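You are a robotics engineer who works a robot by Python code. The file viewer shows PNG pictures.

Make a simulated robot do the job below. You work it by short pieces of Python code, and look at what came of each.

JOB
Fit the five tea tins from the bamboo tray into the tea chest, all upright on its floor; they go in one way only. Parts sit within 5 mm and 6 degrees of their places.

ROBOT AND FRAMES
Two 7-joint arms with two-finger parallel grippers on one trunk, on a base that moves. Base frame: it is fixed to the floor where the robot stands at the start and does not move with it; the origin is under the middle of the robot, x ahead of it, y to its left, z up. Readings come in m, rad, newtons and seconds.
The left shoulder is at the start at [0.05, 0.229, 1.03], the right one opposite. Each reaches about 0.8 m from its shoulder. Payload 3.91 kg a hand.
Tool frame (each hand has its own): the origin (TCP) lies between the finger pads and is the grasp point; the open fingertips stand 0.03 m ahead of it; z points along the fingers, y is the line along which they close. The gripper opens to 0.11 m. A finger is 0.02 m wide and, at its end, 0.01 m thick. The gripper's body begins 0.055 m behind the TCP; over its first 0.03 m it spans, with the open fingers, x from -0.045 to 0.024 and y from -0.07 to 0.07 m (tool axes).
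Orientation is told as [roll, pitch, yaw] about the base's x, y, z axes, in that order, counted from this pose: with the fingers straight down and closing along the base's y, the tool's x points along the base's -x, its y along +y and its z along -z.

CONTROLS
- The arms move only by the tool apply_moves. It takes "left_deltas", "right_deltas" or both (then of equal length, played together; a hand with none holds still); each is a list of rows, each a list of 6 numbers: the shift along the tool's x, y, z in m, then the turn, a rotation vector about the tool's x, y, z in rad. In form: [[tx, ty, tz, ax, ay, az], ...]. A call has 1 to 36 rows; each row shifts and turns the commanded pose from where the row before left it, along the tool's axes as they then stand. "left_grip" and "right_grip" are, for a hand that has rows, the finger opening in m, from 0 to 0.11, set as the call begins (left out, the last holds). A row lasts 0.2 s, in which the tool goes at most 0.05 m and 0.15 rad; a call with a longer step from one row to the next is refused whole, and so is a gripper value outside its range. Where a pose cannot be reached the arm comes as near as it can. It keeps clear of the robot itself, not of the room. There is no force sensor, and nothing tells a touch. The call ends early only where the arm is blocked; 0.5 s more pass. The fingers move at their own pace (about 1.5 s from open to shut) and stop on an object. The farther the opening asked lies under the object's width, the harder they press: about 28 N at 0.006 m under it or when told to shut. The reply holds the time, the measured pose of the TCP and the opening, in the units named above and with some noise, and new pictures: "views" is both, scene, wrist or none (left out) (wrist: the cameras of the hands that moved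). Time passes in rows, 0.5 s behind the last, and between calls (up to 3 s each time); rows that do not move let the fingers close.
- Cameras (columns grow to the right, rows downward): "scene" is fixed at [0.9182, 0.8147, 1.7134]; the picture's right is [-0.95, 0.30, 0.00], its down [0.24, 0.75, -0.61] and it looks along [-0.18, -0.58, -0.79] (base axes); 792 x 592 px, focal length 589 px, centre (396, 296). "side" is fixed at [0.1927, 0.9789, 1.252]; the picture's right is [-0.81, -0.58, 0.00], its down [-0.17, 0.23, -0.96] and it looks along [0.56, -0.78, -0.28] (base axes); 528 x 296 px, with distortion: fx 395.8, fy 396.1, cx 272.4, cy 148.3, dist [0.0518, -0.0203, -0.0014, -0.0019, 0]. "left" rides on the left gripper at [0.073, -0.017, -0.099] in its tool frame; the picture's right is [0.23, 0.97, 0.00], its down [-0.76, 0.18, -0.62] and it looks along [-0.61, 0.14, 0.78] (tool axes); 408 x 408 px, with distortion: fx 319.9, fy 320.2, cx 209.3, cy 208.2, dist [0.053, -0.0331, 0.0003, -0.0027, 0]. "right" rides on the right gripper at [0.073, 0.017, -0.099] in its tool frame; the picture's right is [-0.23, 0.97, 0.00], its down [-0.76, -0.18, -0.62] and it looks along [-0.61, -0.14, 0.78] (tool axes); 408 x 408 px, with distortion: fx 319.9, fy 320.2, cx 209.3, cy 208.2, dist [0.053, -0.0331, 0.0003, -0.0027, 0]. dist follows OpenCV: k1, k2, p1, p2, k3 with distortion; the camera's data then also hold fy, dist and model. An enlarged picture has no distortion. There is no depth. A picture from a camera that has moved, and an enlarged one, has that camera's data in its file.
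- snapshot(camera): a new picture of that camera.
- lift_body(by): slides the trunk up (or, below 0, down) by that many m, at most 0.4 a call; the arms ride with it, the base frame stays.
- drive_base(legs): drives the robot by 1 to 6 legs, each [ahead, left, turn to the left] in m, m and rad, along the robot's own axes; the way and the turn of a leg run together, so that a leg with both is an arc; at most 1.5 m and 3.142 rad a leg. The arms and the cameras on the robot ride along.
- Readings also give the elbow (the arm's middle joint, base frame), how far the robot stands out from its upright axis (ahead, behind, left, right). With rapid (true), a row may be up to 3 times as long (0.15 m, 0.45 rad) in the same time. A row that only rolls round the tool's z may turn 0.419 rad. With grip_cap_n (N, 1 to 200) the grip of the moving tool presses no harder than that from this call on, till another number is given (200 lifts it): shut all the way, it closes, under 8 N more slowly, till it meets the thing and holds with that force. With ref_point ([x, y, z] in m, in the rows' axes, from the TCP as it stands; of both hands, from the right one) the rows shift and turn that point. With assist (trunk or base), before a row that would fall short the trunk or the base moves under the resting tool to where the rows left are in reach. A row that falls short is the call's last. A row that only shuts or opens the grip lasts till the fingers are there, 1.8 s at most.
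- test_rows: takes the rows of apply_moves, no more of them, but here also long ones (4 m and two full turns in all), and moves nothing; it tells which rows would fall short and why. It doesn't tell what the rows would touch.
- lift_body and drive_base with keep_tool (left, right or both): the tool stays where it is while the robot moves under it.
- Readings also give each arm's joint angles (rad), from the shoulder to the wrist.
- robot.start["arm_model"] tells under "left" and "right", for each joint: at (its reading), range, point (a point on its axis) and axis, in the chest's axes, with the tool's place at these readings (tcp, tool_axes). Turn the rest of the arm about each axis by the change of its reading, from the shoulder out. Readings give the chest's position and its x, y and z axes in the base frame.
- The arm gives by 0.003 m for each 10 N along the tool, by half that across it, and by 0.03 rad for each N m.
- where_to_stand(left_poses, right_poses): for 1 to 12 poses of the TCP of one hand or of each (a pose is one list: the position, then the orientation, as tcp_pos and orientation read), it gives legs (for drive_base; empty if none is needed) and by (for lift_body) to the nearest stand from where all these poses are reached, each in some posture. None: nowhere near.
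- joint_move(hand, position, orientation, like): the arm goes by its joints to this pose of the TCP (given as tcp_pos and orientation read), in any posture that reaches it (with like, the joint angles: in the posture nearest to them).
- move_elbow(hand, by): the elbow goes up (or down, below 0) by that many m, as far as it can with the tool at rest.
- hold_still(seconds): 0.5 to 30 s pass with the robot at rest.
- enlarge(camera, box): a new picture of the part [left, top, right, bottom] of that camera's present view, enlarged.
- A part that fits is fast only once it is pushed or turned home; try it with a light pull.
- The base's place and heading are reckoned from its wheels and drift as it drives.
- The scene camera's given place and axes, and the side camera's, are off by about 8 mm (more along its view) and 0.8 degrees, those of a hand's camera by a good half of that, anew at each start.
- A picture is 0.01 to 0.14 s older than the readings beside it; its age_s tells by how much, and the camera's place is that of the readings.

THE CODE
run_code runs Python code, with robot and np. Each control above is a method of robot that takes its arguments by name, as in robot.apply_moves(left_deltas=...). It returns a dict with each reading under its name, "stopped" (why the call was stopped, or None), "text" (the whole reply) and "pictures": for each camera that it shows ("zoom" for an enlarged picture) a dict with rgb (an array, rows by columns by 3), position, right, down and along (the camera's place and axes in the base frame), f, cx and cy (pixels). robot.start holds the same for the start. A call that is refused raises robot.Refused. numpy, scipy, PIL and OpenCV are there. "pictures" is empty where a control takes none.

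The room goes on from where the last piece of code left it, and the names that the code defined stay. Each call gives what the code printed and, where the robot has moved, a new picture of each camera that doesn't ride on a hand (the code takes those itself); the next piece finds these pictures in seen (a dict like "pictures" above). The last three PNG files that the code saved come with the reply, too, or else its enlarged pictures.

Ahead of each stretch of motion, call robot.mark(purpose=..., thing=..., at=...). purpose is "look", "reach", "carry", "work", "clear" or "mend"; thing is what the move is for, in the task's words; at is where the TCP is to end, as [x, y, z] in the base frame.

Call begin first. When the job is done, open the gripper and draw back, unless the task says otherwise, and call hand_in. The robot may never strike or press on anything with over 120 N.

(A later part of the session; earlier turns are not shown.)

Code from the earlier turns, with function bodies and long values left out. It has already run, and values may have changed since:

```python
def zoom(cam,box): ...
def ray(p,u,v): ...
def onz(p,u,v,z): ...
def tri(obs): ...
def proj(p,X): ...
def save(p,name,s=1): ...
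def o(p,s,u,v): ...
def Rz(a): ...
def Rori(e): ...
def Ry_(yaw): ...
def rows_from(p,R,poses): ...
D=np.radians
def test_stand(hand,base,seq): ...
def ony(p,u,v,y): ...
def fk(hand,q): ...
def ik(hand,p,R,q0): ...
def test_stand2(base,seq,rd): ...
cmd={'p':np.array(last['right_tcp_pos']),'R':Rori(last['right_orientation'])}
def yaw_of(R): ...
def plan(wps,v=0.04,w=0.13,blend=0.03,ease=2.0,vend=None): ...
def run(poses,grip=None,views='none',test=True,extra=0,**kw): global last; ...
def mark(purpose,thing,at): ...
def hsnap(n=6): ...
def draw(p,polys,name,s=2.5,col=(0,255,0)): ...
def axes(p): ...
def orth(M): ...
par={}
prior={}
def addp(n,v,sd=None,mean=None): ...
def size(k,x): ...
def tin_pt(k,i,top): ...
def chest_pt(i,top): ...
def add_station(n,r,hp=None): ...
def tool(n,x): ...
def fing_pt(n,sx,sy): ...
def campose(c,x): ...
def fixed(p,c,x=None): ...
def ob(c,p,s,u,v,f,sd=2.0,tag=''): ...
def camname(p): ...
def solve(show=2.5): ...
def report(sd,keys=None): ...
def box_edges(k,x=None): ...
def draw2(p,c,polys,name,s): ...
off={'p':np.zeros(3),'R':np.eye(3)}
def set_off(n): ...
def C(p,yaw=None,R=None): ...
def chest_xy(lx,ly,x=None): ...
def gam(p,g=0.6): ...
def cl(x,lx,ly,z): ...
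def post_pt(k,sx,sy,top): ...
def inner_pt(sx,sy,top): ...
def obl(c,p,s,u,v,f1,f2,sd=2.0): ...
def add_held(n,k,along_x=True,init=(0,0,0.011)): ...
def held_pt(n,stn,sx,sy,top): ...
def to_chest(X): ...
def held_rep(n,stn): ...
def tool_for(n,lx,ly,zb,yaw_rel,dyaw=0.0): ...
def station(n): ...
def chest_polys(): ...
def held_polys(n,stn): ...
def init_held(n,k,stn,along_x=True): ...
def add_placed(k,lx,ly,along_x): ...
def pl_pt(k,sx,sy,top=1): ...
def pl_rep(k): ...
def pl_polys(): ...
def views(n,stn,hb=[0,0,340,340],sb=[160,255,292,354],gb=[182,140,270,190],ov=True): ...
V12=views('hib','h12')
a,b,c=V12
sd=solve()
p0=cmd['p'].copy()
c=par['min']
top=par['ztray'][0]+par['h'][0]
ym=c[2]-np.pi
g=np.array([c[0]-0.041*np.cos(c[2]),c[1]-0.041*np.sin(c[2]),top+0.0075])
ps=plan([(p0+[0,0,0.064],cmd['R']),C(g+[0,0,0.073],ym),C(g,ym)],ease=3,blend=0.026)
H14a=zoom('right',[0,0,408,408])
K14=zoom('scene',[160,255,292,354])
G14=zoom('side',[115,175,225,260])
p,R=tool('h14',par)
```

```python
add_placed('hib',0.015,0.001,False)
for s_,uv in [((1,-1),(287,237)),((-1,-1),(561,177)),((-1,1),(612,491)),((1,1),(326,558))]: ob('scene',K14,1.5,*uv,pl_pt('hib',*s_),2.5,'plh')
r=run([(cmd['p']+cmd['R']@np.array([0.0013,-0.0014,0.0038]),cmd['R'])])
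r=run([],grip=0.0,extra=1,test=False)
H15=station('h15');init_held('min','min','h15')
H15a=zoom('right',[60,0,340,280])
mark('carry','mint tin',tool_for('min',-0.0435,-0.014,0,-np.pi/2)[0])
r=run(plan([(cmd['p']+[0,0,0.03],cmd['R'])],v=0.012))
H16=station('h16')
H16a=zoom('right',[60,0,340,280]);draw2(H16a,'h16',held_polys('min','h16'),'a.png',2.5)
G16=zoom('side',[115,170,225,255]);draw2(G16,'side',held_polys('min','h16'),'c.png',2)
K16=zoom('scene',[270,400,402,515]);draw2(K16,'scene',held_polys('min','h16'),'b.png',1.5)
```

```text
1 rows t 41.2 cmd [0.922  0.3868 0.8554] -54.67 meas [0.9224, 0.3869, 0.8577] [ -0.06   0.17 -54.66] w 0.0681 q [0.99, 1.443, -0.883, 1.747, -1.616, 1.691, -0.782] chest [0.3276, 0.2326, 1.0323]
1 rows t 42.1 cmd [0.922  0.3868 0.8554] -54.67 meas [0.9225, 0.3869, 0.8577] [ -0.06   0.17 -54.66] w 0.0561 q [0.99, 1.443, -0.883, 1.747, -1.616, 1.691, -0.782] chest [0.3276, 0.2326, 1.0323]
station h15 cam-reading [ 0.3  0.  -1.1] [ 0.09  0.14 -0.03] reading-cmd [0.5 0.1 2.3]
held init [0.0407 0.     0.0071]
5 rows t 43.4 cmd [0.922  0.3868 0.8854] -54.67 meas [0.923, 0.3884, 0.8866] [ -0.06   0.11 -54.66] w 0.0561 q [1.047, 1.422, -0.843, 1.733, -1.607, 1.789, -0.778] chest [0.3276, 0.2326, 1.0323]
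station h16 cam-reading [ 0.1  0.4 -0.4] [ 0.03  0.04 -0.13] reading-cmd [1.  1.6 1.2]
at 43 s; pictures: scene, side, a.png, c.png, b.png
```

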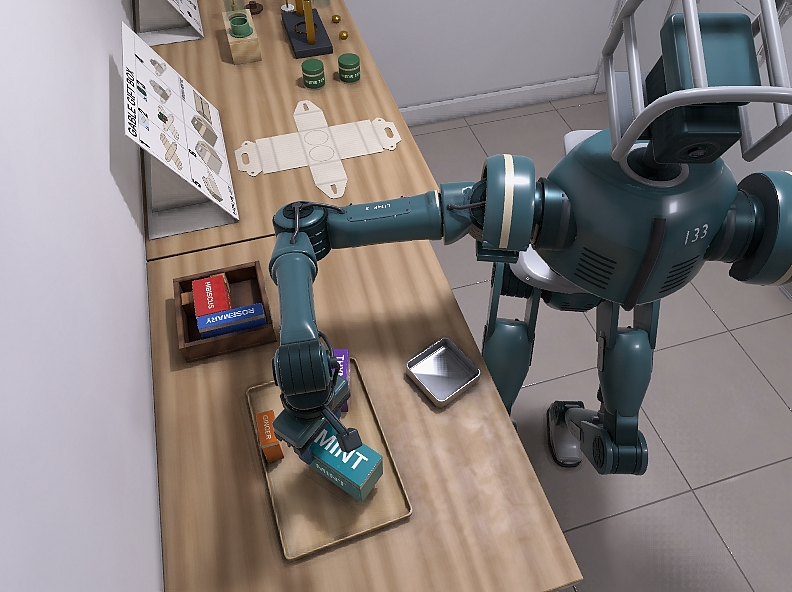

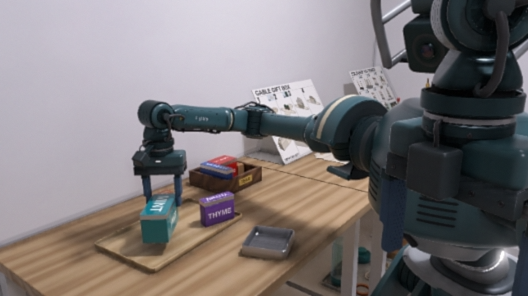

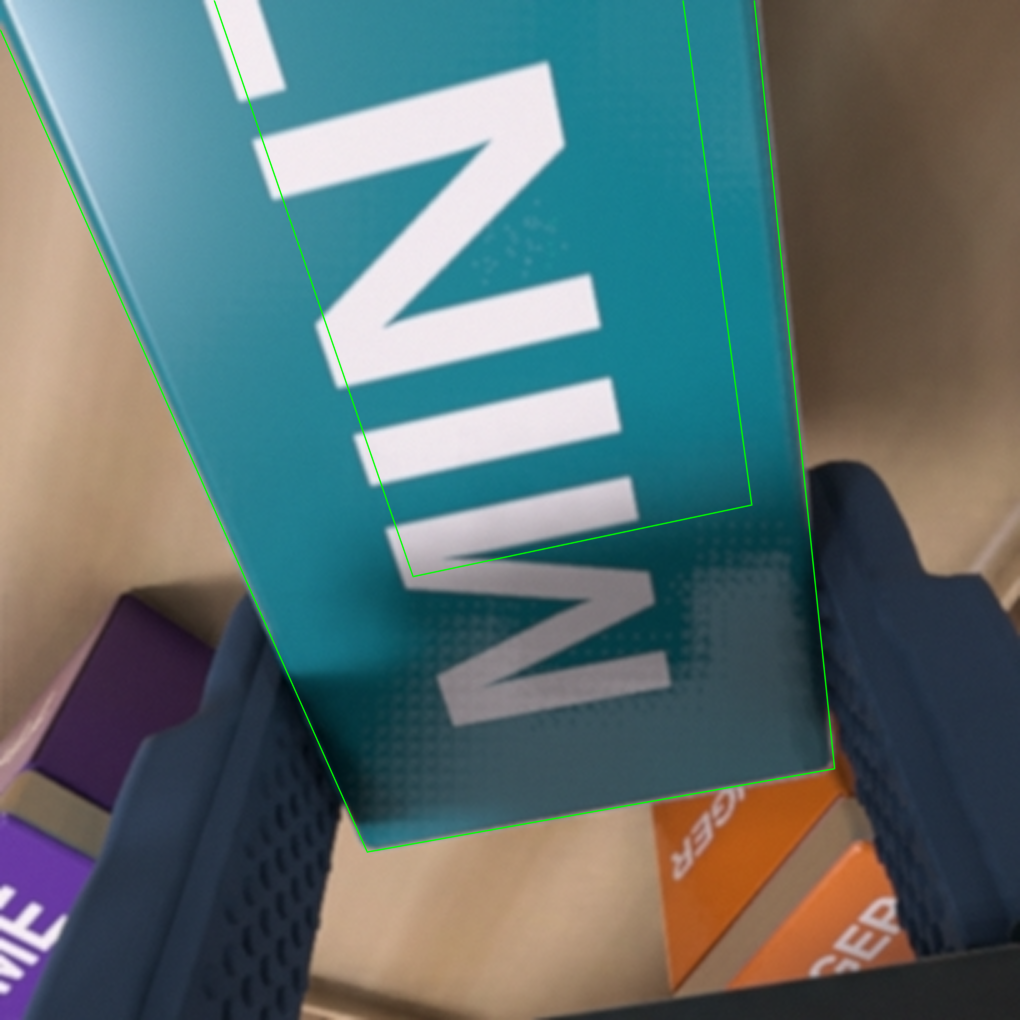

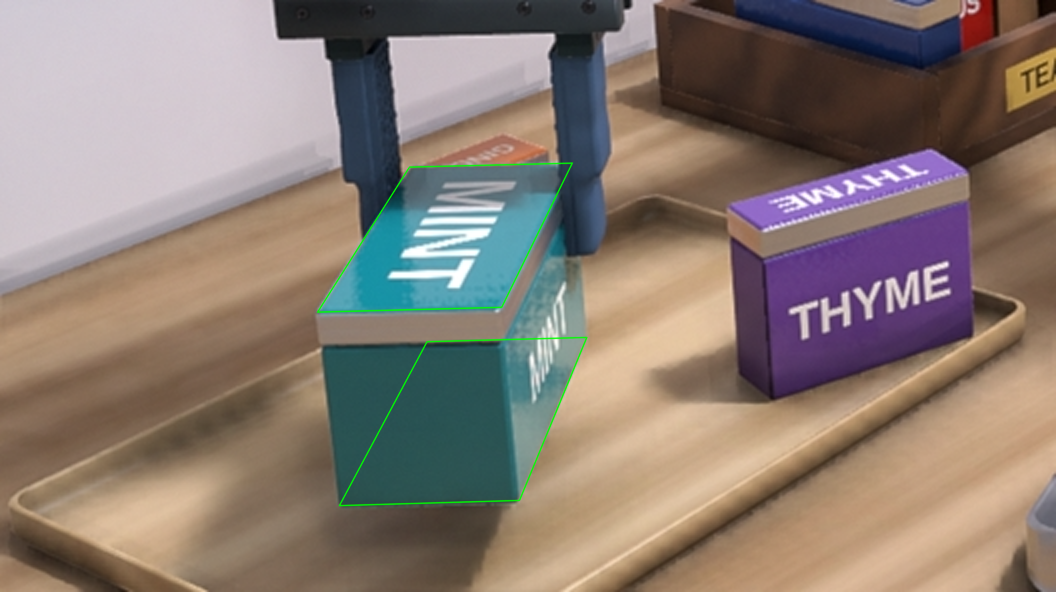

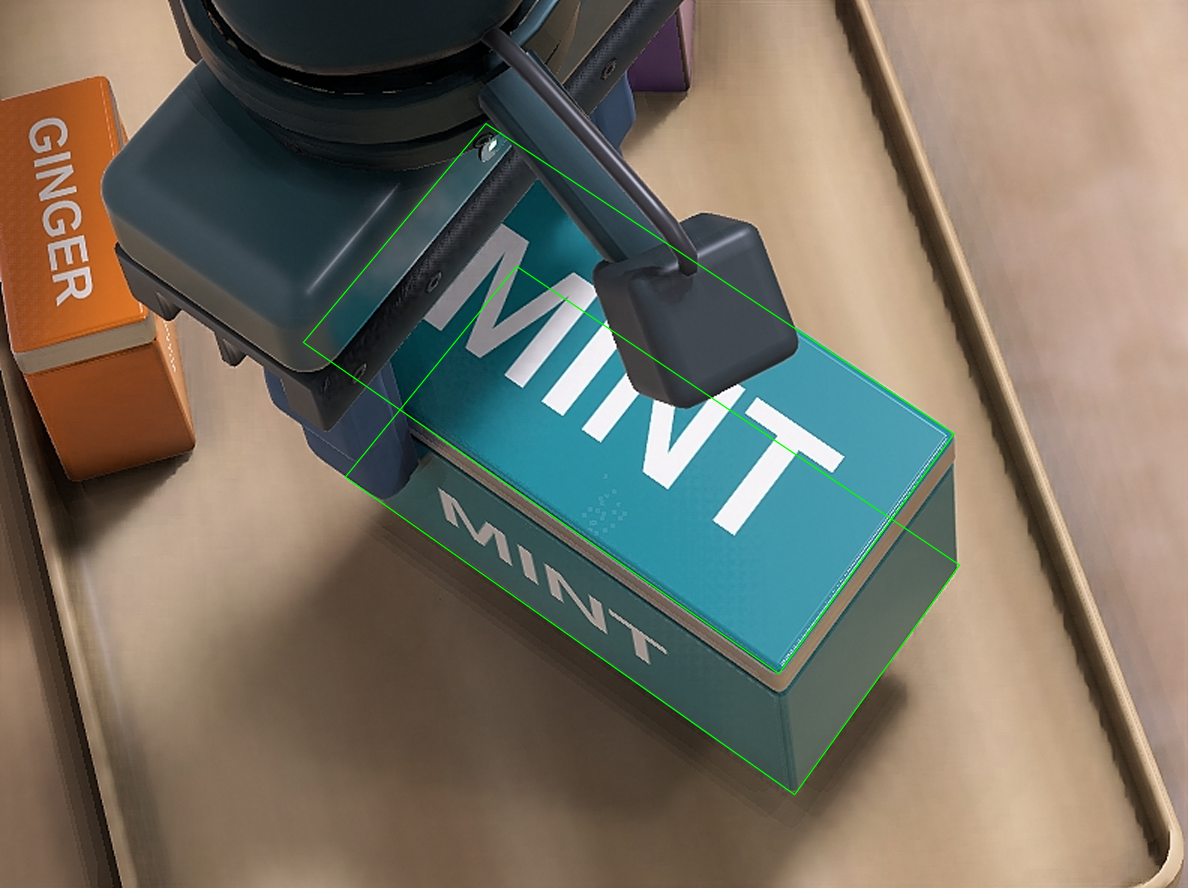

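```python
off['p']=np.array([-0.0003,0.001,0.0]);off['R']=np.eye(3)
p,R=tool_for('min',-0.0475,-0.019,0.048,-np.pi/2)
p0=cmd['p'].copy()
ps=plan([(np.r_[p0[:2],0.962],cmd['R']),C(np.r_[p[0]-0.001,p[1]-0.002,0.962],R=R),C(p,R=R)],ease=3,blend=0.022,v=0.032)
print([a.round(3).tolist() for a,b in ps])
r=run(ps)
H17=station('h17');held_rep('min','h17')
V17=views('min','h17',hb=[0,0,408,408],ov=False)
```

```text
[[0.922, 0.387, 0.894], [0.922, 0.387, 0.912], [0.922, 0.387, 0.939], [0.924, 0.37, 0.962], [0.927, 0.339, 0.962], [0.931, 0.308, 0.962], [0.935, 0.277, 0.962], [0.938, 0.245, 0.962], [0.942, 0.214, 0.962], [0.945, 0.183, 0.962], [0.949, 0.152, 0.962], [0.952, 0.121, 0.962], [0.956, 0.09, 0.962], [0.959, 0.059, 0.962], [0.963, 0.028, 0.962], [0.966, -0.003, 0.96], [0.968, -0.014, 0.938], [0.969, -0.013, 0.92], [0.969, -0.013, 0.911]]
19 rows t 47.7 cmd [ 0.9687 -0.0131  0.9111] -93.52 meas [0.9686, -0.0097, 0.912] [ -0.29   0.17 -93.51] w 0.0561 q [1.312, 2.354, -1.347, 1.564, -1.386, 1.613, -1.147] chest [0.3272, 0.2318, 1.0296]
station h17 cam-reading [-0.3 -0.1 -0.9] [ 0.04 -0.02 -0.1 ] reading-cmd [-0.1  3.4  0.9]
top [[-19.6, 40.2, 114.9], [-75.5, 40.3, 115.2], [-75.5, -73.5, 114.8], [-19.7, -73.6, 114.5]] c [-47.6 -16.7 114.9]
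bot [[-20.0, 40.5, 48.7], [-75.8, 40.5, 48.9], [-75.9, -73.3, 48.5], [-20.0, -73.4, 48.3]] c [-47.9 -16.4  48.6]
at 48 s; pictures: scene, side, a.png, b.png, c.png
```

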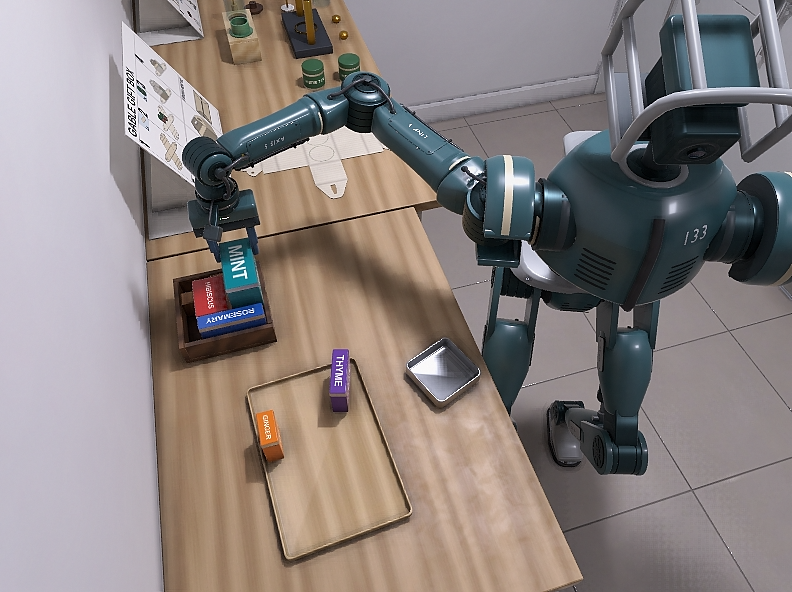

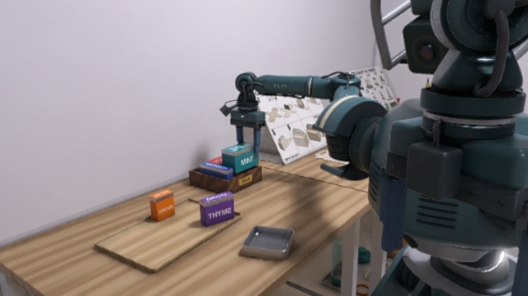

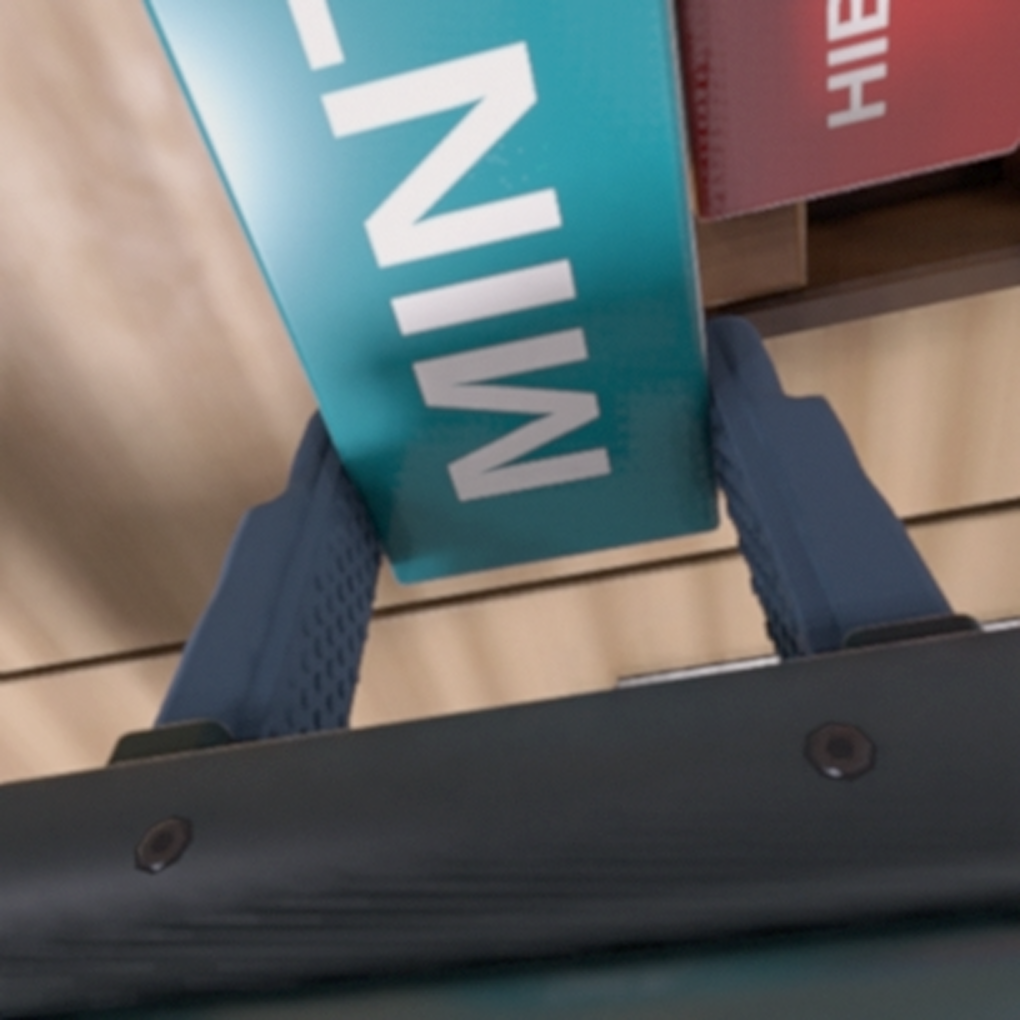

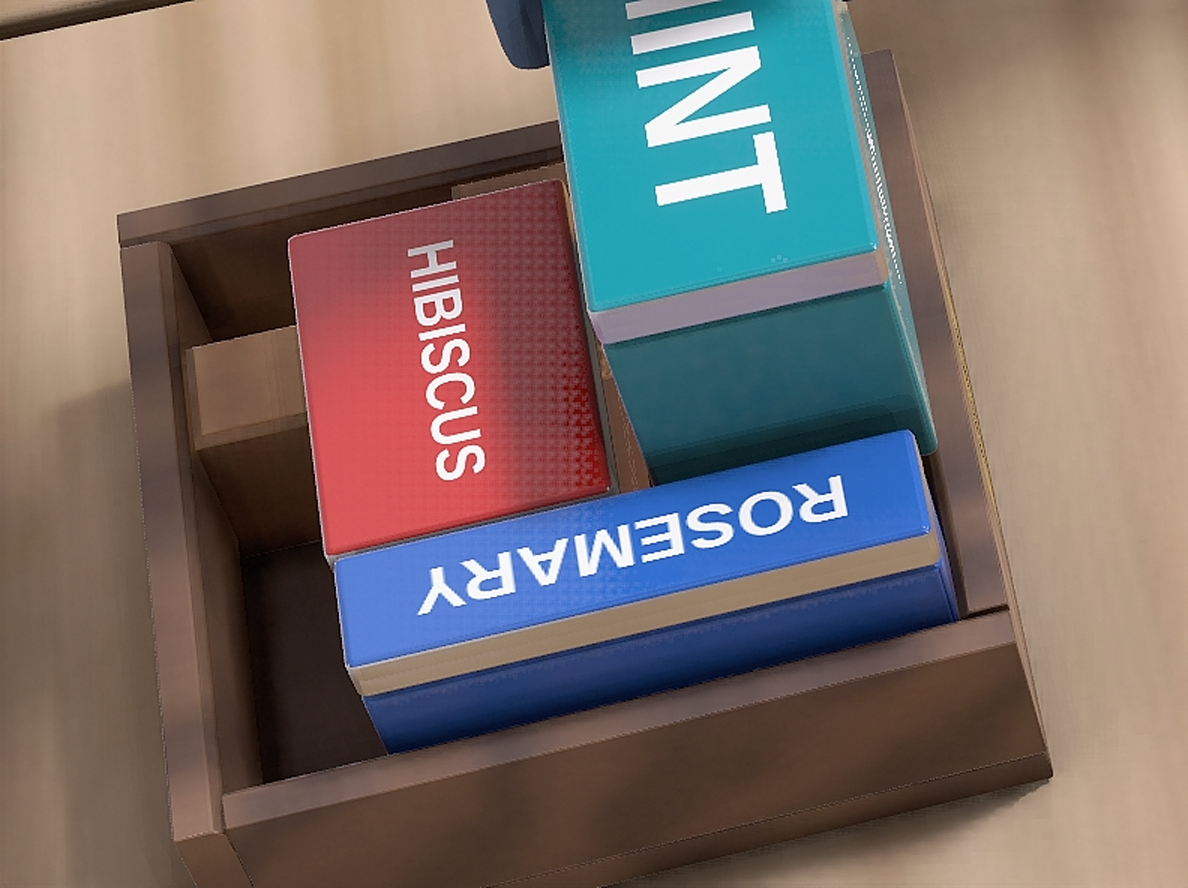

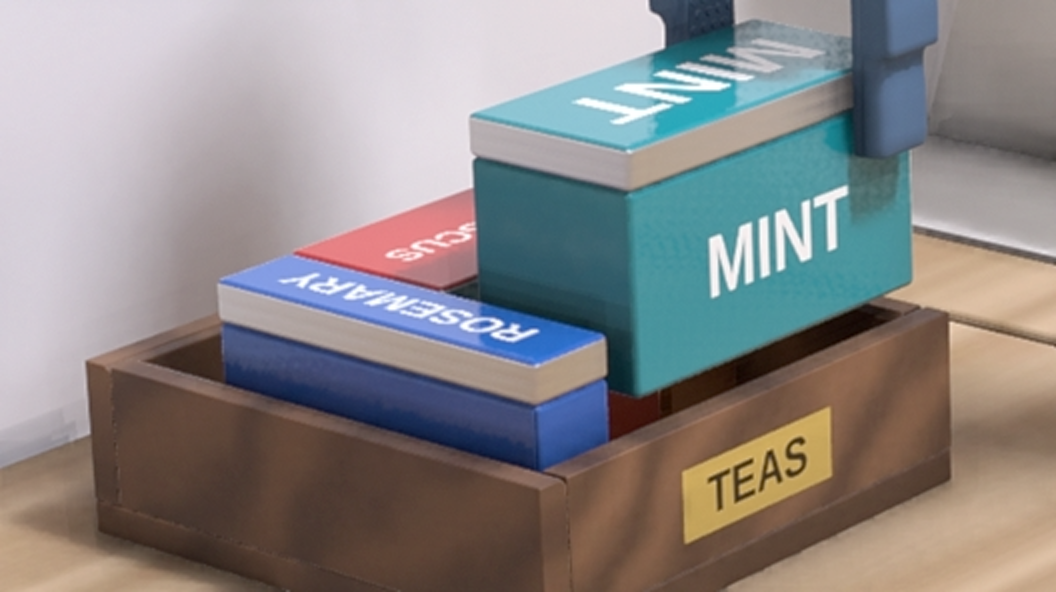

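```python
a,b,c=V17
def hob(n,stn,cam,p,s,l,sd=2.5):
    for s_,uv in l: ob(cam,p,s,*uv,held_pt(n,stn,*s_),sd,'%s %s %s'%(n,stn,s_))
hob('min','h17','h17',a,2.5,[((-1,-1,1),(398,585)),((-1,1,1),(719,527))],3)
obl('h17',a,2.5,141,0,held_pt('min','h17',1,-1,1),held_pt('min','h17',-1,-1,1),3)
obl('h17',a,2.5,673,0,held_pt('min','h17',1,1,1),held_pt('min','h17',-1,1,1),3)
ob('h17',a,2.5,701,221,pl_pt('hib',-1,-1),3,'plh');ob('h17',a,2.5,1017,149,pl_pt('hib',1,-1),3,'plh');ob('h17',a,2.5,807,285,post_pt('postB',1,-1,1),3,'pB')
for uv in [(765,338),(1015,288)]: obl('h17',a,2.5,*uv,chest_pt(0,1),chest_pt(1,1),2.5)
hob('min','h17','scene',b,1.5,[((1,1,1),(589,313)),((1,-1,1),(878,248)),((1,-1,0),(938,452))])
hob('min','h17','side',c,2,[((1,1,1),(469,116)),((1,-1,1),(631,153)),((-1,1,1),(752,17)),((1,-1,0),(637,400)),((-1,-1,0),(914,281))])
ob('side',c,2,294,253,pl_pt('hib',1,1),3,'plh')
prior['st_h17']=(np.zeros(6),np.array([0.0008]*3+[D(0.15)]*3))
sd=solve();report(sd,['st_h17','held_min','cell','inner','postB','post']);held_rep('min','h17');pl_rep('ros');pl_rep('hib');set_off('h17')
```

```text
rms 0.53 []
st_h17 [-0.0005 -0.001   0.0003 -0.0001  0.0002  0.0016] +- [0.0005 0.0006 0.0006 0.0025 0.0025 0.0024]
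held_min [ 0.04    0.      0.0079 -0.0025 -0.0044  0.0054] +- [0.0006 0.0003 0.0009 0.0068 0.0053 0.0042]
cell [0.0289 0.0021] +- [0.0001 0.0002]
inner [0.073  0.0729 0.0022] +- [0.0002 0.0003 0.0005]
postB [-0.0001 -0.0578] +- [0.0002 0.0003]
post [0.0139 0.8269] +- [0.0001 0.0008]
top [[-20.0, 38.2, 114.5], [-75.8, 38.4, 114.7], [-76.3, -75.3, 114.8], [-20.6, -75.5, 114.7]] c [-48.2 -18.6 114.7]
bot [[-20.2, 38.1, 48.3], [-76.0, 38.3, 48.5], [-76.5, -75.3, 48.6], [-20.7, -75.6, 48.5]] c [-48.4 -18.6  48.5]
ros c [-15.4  58.6] yaw -0.01 [[41.5, 45.1], [-72.2, 45.2], [-72.2, 72.0], [41.5, 72.0]]
hib c [15.2  0.9] yaw 0.16 [[43.2, -41.4], [-12.6, -41.5], [-12.8, 43.2], [43.0, 43.4]]
off mm [-0.7  2.4  0.8] deg [0.2  0.27 0.05]
at 48 s; pictures: none, as the robot has not moved
```

```python
p,R=tool_for('min',-0.0435,-0.0139,0.042,-np.pi/2)
r=run(plan([C(p,R=R)],v=0.01))
H18=station('h18');held_rep('min','h18')
V18=views('min','h18',hb=[0,0,408,408],sb=[175,232,307,331],ov=False)
```

```text
3 rows t 48.9 cmd [ 0.9738 -0.0087  0.9046] -93.26 meas [0.9745, -0.0069, 0.9051] [  0.23  -0.11 -92.93] w 0.0561 q [1.312, 2.337, -1.363, 1.557, -1.395, 1.592, -1.148] chest [0.3273, 0.2319, 1.0296]
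station h18 cam-reading [ 0.2 -0.4  0.2] [ 0.06  0.06 -0.12] reading-cmd [0.7 1.8 0.5]
top [[-14.4, 42.3, 107.6], [-70.1, 42.1, 107.3], [-69.7, -71.5, 108.0], [-13.9, -71.3, 108.3]] c [-42.  -14.6 107.8]
bot [[-14.0, 42.0, 41.4], [-69.7, 41.8, 41.1], [-69.3, -71.9, 41.7], [-13.5, -71.7, 42.1]] c [-41.6 -15.   41.6]
at 49 s; pictures: scene, side, a.png, b.png, c.png
```

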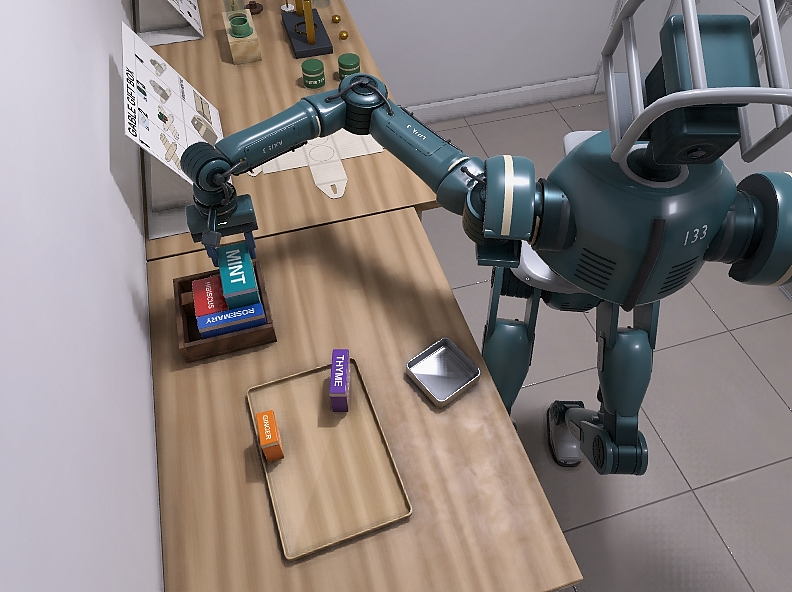

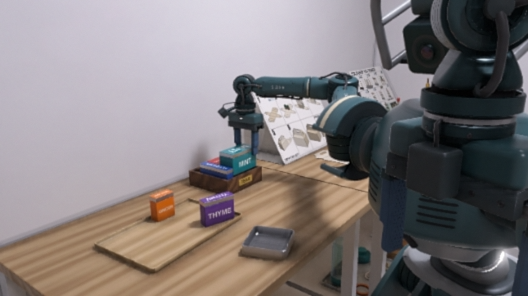

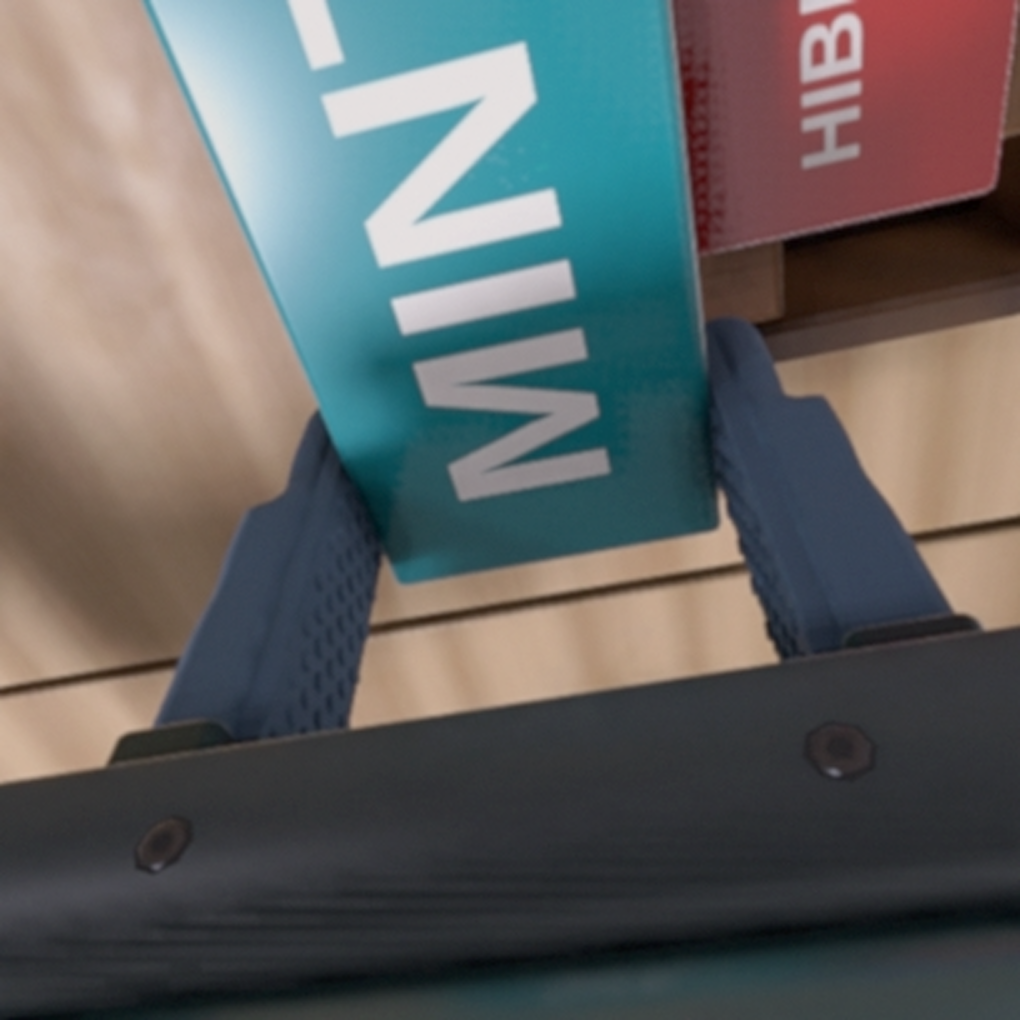

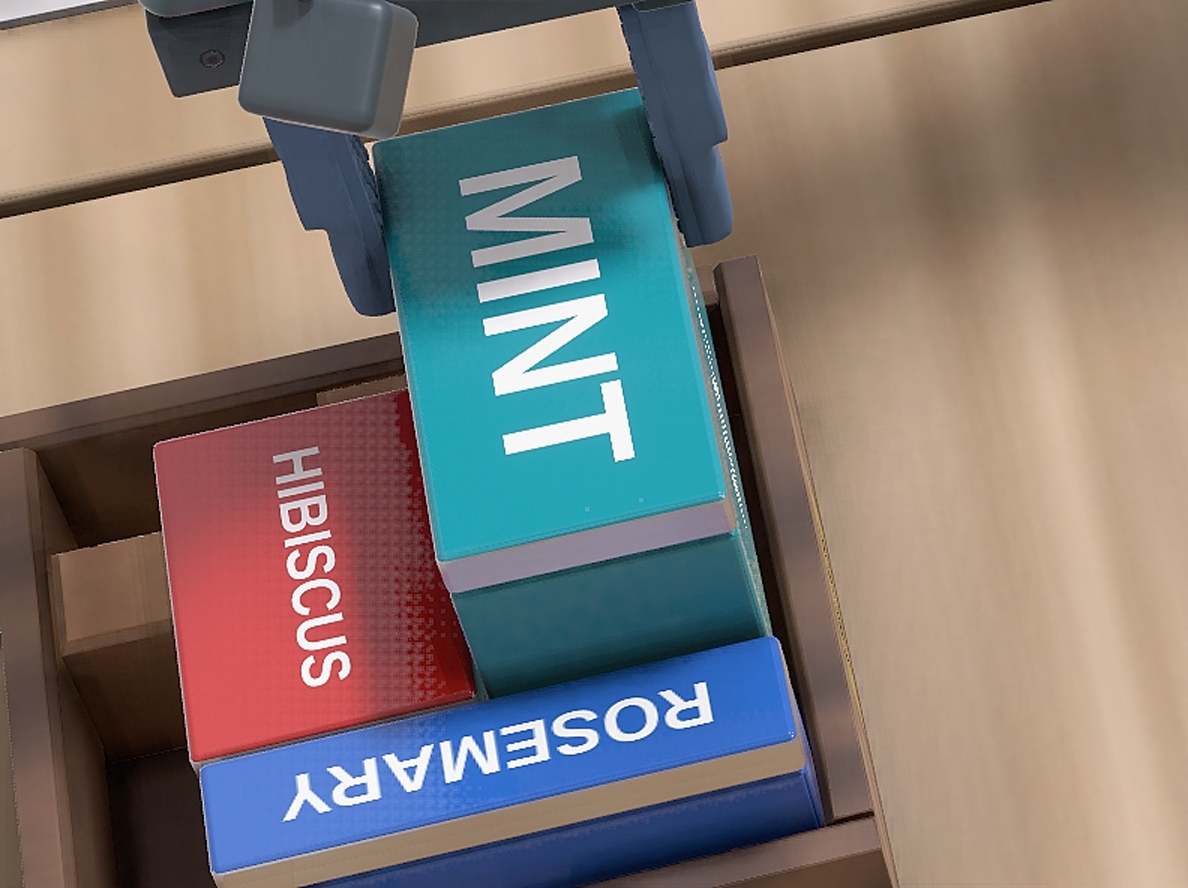

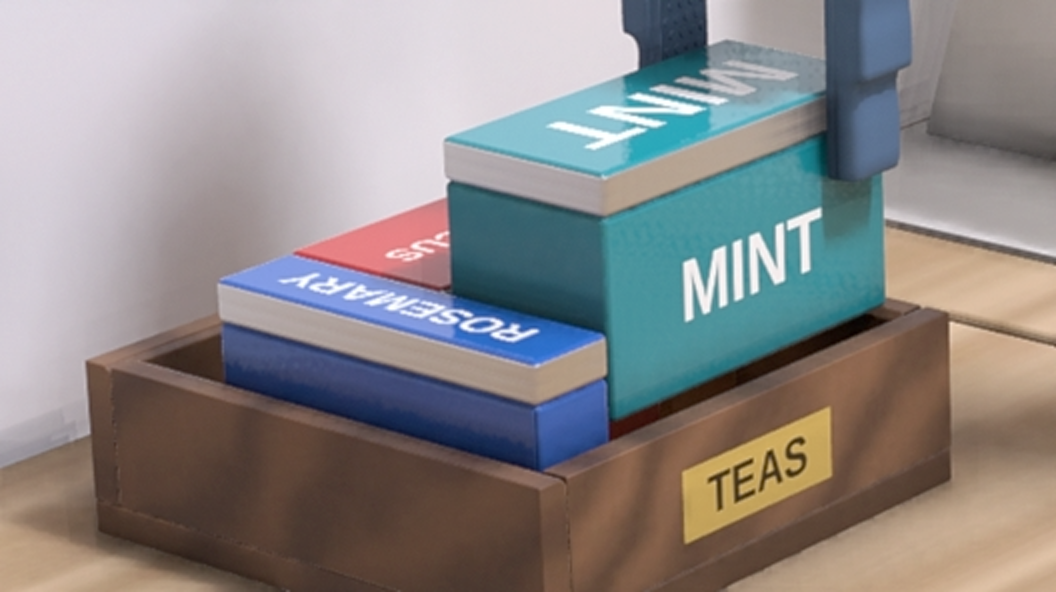

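```python
a,b,c=V18
hob('min','h18','h18',a,2.5,[((-1,-1,1),(398,585)),((-1,1,1),(719,527))],3)
ob('h18',a,2.5,996,191,pl_pt('hib',1,-1),3,'plh');ob('h18',a,2.5,785,317,post_pt('postB',1,-1,1),3,'pB')
obl('h18',a,2.5,700,255,pl_pt('hib',1,-1),pl_pt('hib',-1,-1),3)
for uv in [(777,363),(1015,314)]: obl('h18',a,2.5,*uv,chest_pt(0,1),chest_pt(1,1),2.5)
hob('min','h18','scene',b,1.5,[((1,1,1),(438,563)),((1,-1,1),(726,497)),((-1,1,1),(371,143))])
obl('scene',b,1.5,636,87,held_pt('min','h18',-1,1,1),held_pt('min','h18',-1,-1,1),2.5)
hob('min','h18','side',c,2,[((1,1,1),(443,141)),((1,-1,1),(604,179)),((-1,1,1),(724,40)),((1,-1,0),(611,424)),((-1,-1,0),(886,302))])
prior['st_h18']=(np.zeros(6),np.array([0.0008]*3+[D(0.15)]*3))
sd=solve();report(sd,['st_h18','held_min']);held_rep('min','h18');pl_rep('ros');pl_rep('hib');set_off('h18')
```

```text
rms 0.53 []
st_h18 [-0.0003 -0.0002  0.0002 -0.0001  0.0008 -0.0002] +- [0.0004 0.0005 0.0005 0.0023 0.0024 0.0022]
held_min [ 0.0403  0.      0.0079 -0.0025 -0.0049  0.005 ] +- [0.0005 0.0002 0.0008 0.0052 0.0037 0.003 ]
top [[-14.8, 42.4, 107.9], [-70.5, 42.2, 107.6], [-70.1, -71.5, 108.4], [-14.4, -71.3, 108.7]] c [-42.5 -14.6 108.1]
bot [[-14.4, 41.9, 41.7], [-70.2, 41.7, 41.4], [-69.8, -71.9, 42.2], [-14.0, -71.7, 42.4]] c [-42.1 -15.   41.9]
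ros c [-15.4  58.6] yaw -0.02 [[41.4, 45.1], [-72.2, 45.2], [-72.2, 72.0], [41.4, 72.0]]
hib c [15.2  0.8] yaw 0.19 [[43.3, -41.4], [-12.5, -41.6], [-12.8, 43.1], [43.0, 43.3]]
off mm [0.4 1.4 0.9] deg [-0.16 -0.01  0.25]
at 49 s; pictures: none, as the robot has not moved
```

```python
def cd(dx,dy,dz): return np.r_[Rz(par['chest'][2])[:2,:2]@[dx,dy],dz]
p0=cmd['p'].copy();R1=Rz(D(-0.1))@cmd['R']
d=cd(-0.0012,0.0008,0)
ps=[(p0+d+[0,0,z],R1) for z in (-0.0015,-0.006,-0.014,-0.024,-0.033,-0.039,-0.042)]
r=run(ps)
H19=station('h19');held_rep('min','h19')
V19=views('min','h19',hb=[0,0,408,408],sb=[175,245,307,344])
```

```text
7 rows t 50.7 cmd [ 0.9727 -0.0078  0.8626] -93.36 meas [0.9732, -0.0064, 0.8639] [  0.11   0.17 -93.05] w 0.0561 q [1.347, 2.334, -1.491, 1.58, -1.417, 1.485, -1.143] chest [0.3272, 0.2318, 1.0296]
station h19 cam-reading [ 0.   0.8 -0.7] [-0.1  -0.08  0.1 ] reading-cmd [0.5 1.4 1.3]
top [[-15.9, 43.6, 66.4], [-71.7, 43.4, 66.1], [-71.3, -70.2, 66.4], [-15.5, -70.0, 66.7]] c [-43.6 -13.3  66.4]
bot [[-15.6, 43.4, 0.2], [-71.3, 43.2, -0.1], [-70.9, -70.4, 0.2], [-15.2, -70.2, 0.5]] c [-43.3 -13.5   0.2]
at 51 s; pictures: scene, side, a.png, b.png, c.png
```

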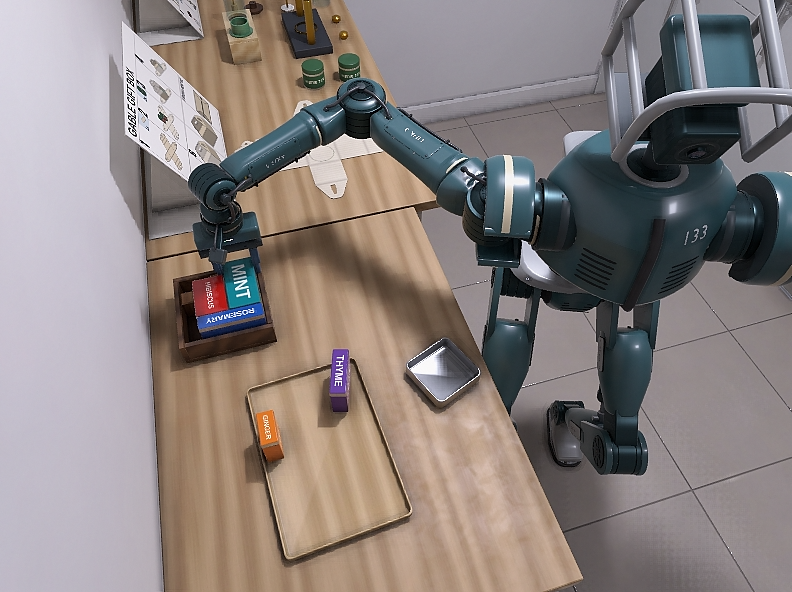

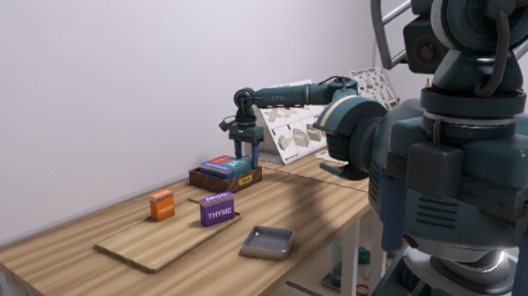

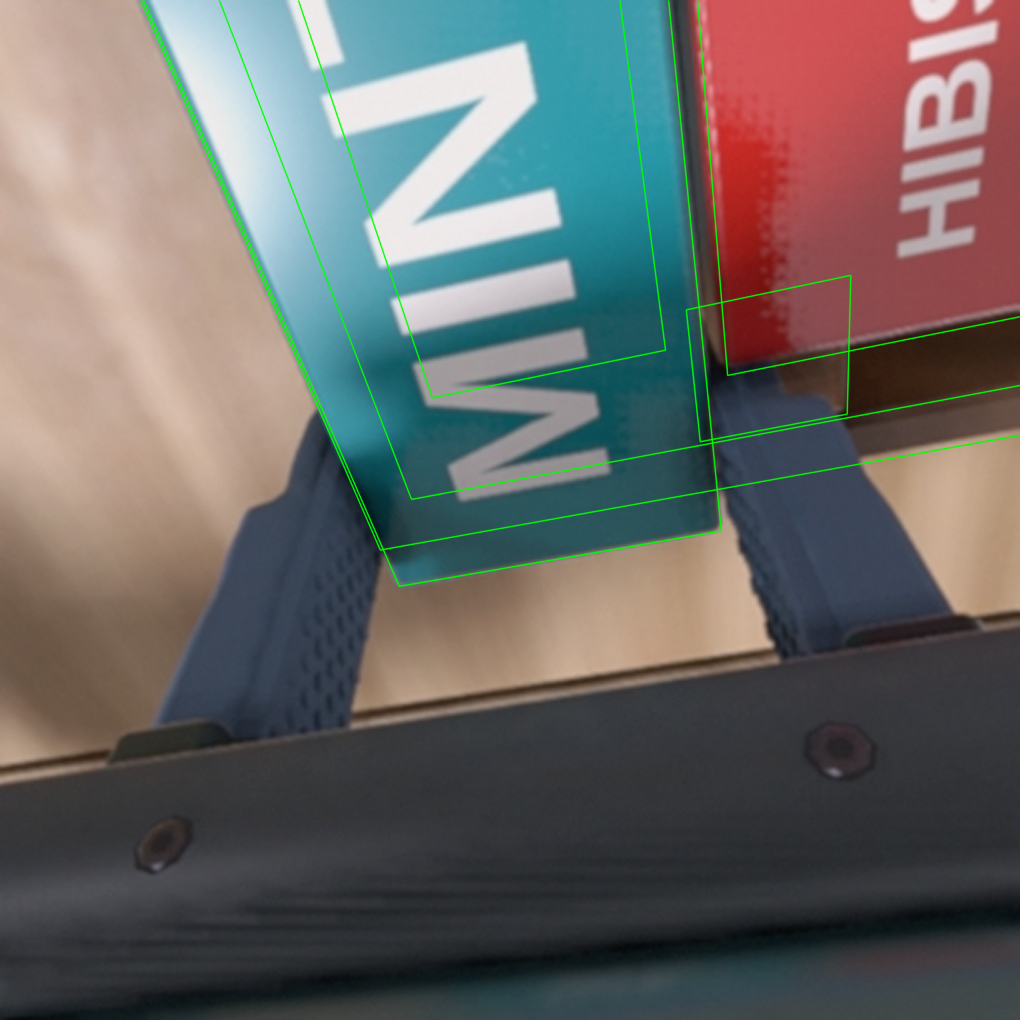

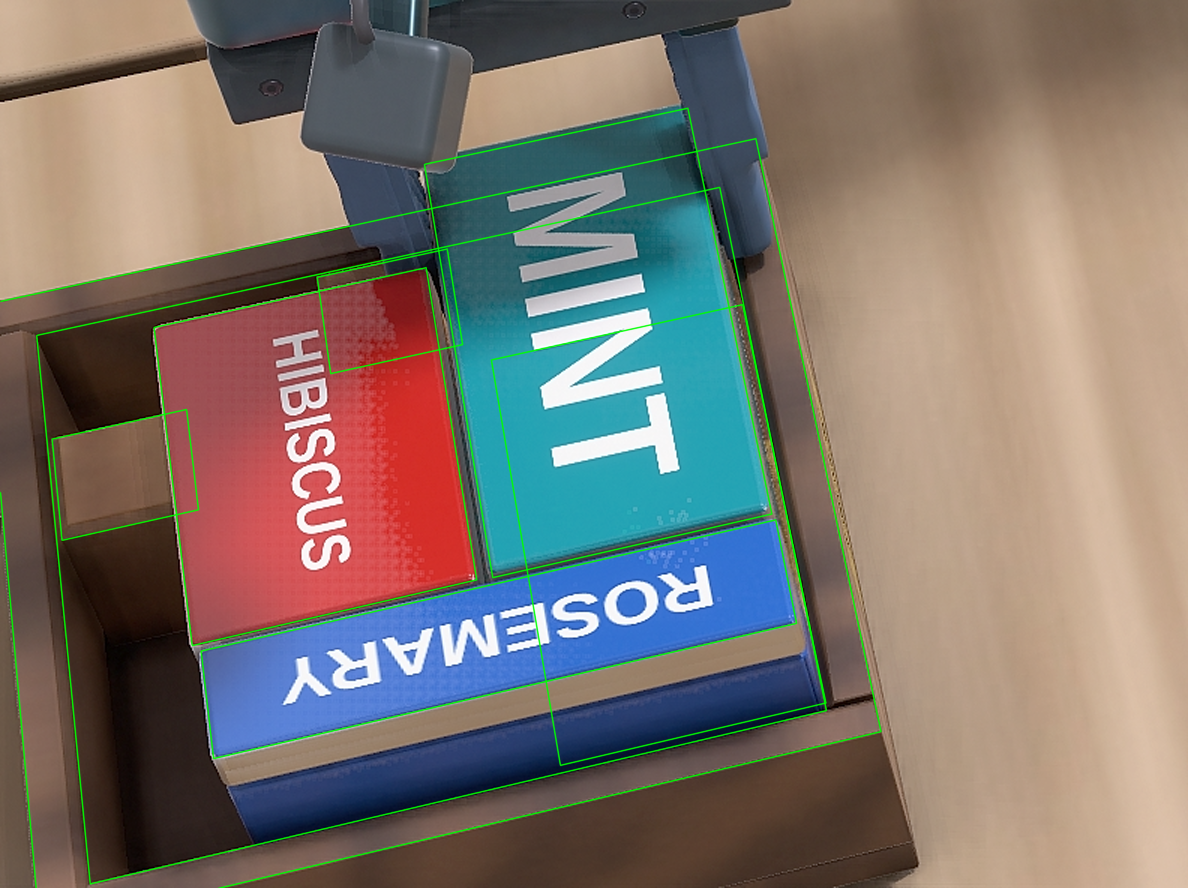

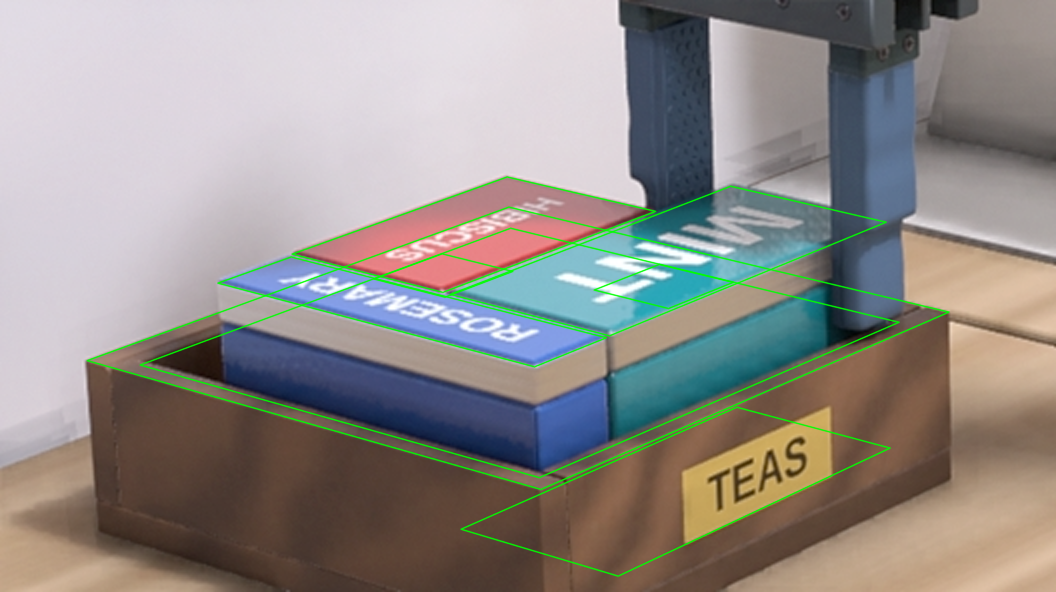

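```python
p0=cmd['p'].copy()
mark('clear','mint tin',p0+[0,0,0.066])
r=run([],grip=0.068,extra=1,test=False)
off['p']=np.array([0.0,0.0005,0.0]);off['R']=np.eye(3)
c=par['gin'];top=par['ztray'][0]+par['h'][0];yg=c[2]-np.pi/2
g=np.array([c[0],c[1],top+0.010])
mark('reach','ginger tin',g)
ps=plan([(p0+[0,0,0.068],cmd['R']),C(g+[0,0,0.07],yg),C(g,yg)],ease=3,blend=0.026)
print([a.round(3).tolist() for a,b in ps])
r=run(ps)
H20=station('h20')
H20a=zoom('right',[0,0,408,408]);draw2(H20a,'h20',box_edges('thy')+box_edges('gin'),'a.png',2.5)
K20=zoom('scene',[160,245,292,344]);draw2(gam(K20,0.8),'scene',chest_polys()+pl_polys(),'b.png',1.5)
G20=zoom('side',[135,165,245,235]);save(G20,'c.png',2)
p,R=tool('h20',par);print('ginger in tool',(R.T@(np.array([c[0],c[1],top])-p)).round(4))
```

```text
1 rows t 51.3 cmd [ 0.9727 -0.0078  0.8626] -93.36 meas [0.9742, -0.0065, 0.8628] [  0.11   0.17 -93.05] w 0.0681 q [1.347, 2.33, -1.494, 1.58, -1.417, 1.484, -1.141] chest [0.3271, 0.2319, 1.0296]
[[0.973, -0.008, 0.873], [0.973, -0.008, 0.895], [0.973, -0.0, 0.926], [0.975, 0.027, 0.931], [0.977, 0.054, 0.931], [0.978, 0.082, 0.93], [0.98, 0.109, 0.93], [0.982, 0.136, 0.93], [0.984, 0.163, 0.93], [0.985, 0.191, 0.93], [0.987, 0.218, 0.93], [0.989, 0.245, 0.93], [0.99, 0.272, 0.93], [0.992, 0.3, 0.93], [0.994, 0.327, 0.924], [0.994, 0.333, 0.893], [0.994, 0.333, 0.871], [0.994, 0.333, 0.86]]
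18 rows t 55.3 cmd [0.9944 0.3331 0.8602] -4.41 meas [0.9956, 0.335, 0.8608] [ 0.23  0.34 -4.3 ] w 0.0681 q [1.056, 1.534, -0.965, 1.531, -1.59, 1.66, -1.946] chest [0.3273, 0.2306, 1.0285]
station h20 cam-reading [ 0.4  0.2 -0. ] [-0.09 -0.12 -0.04] reading-cmd [1.2 1.9 0.6]
ginger in tool [ 0.0013 -0.0016  0.0106]
at 55 s; pictures: scene, side, a.png, b.png, c.png
```

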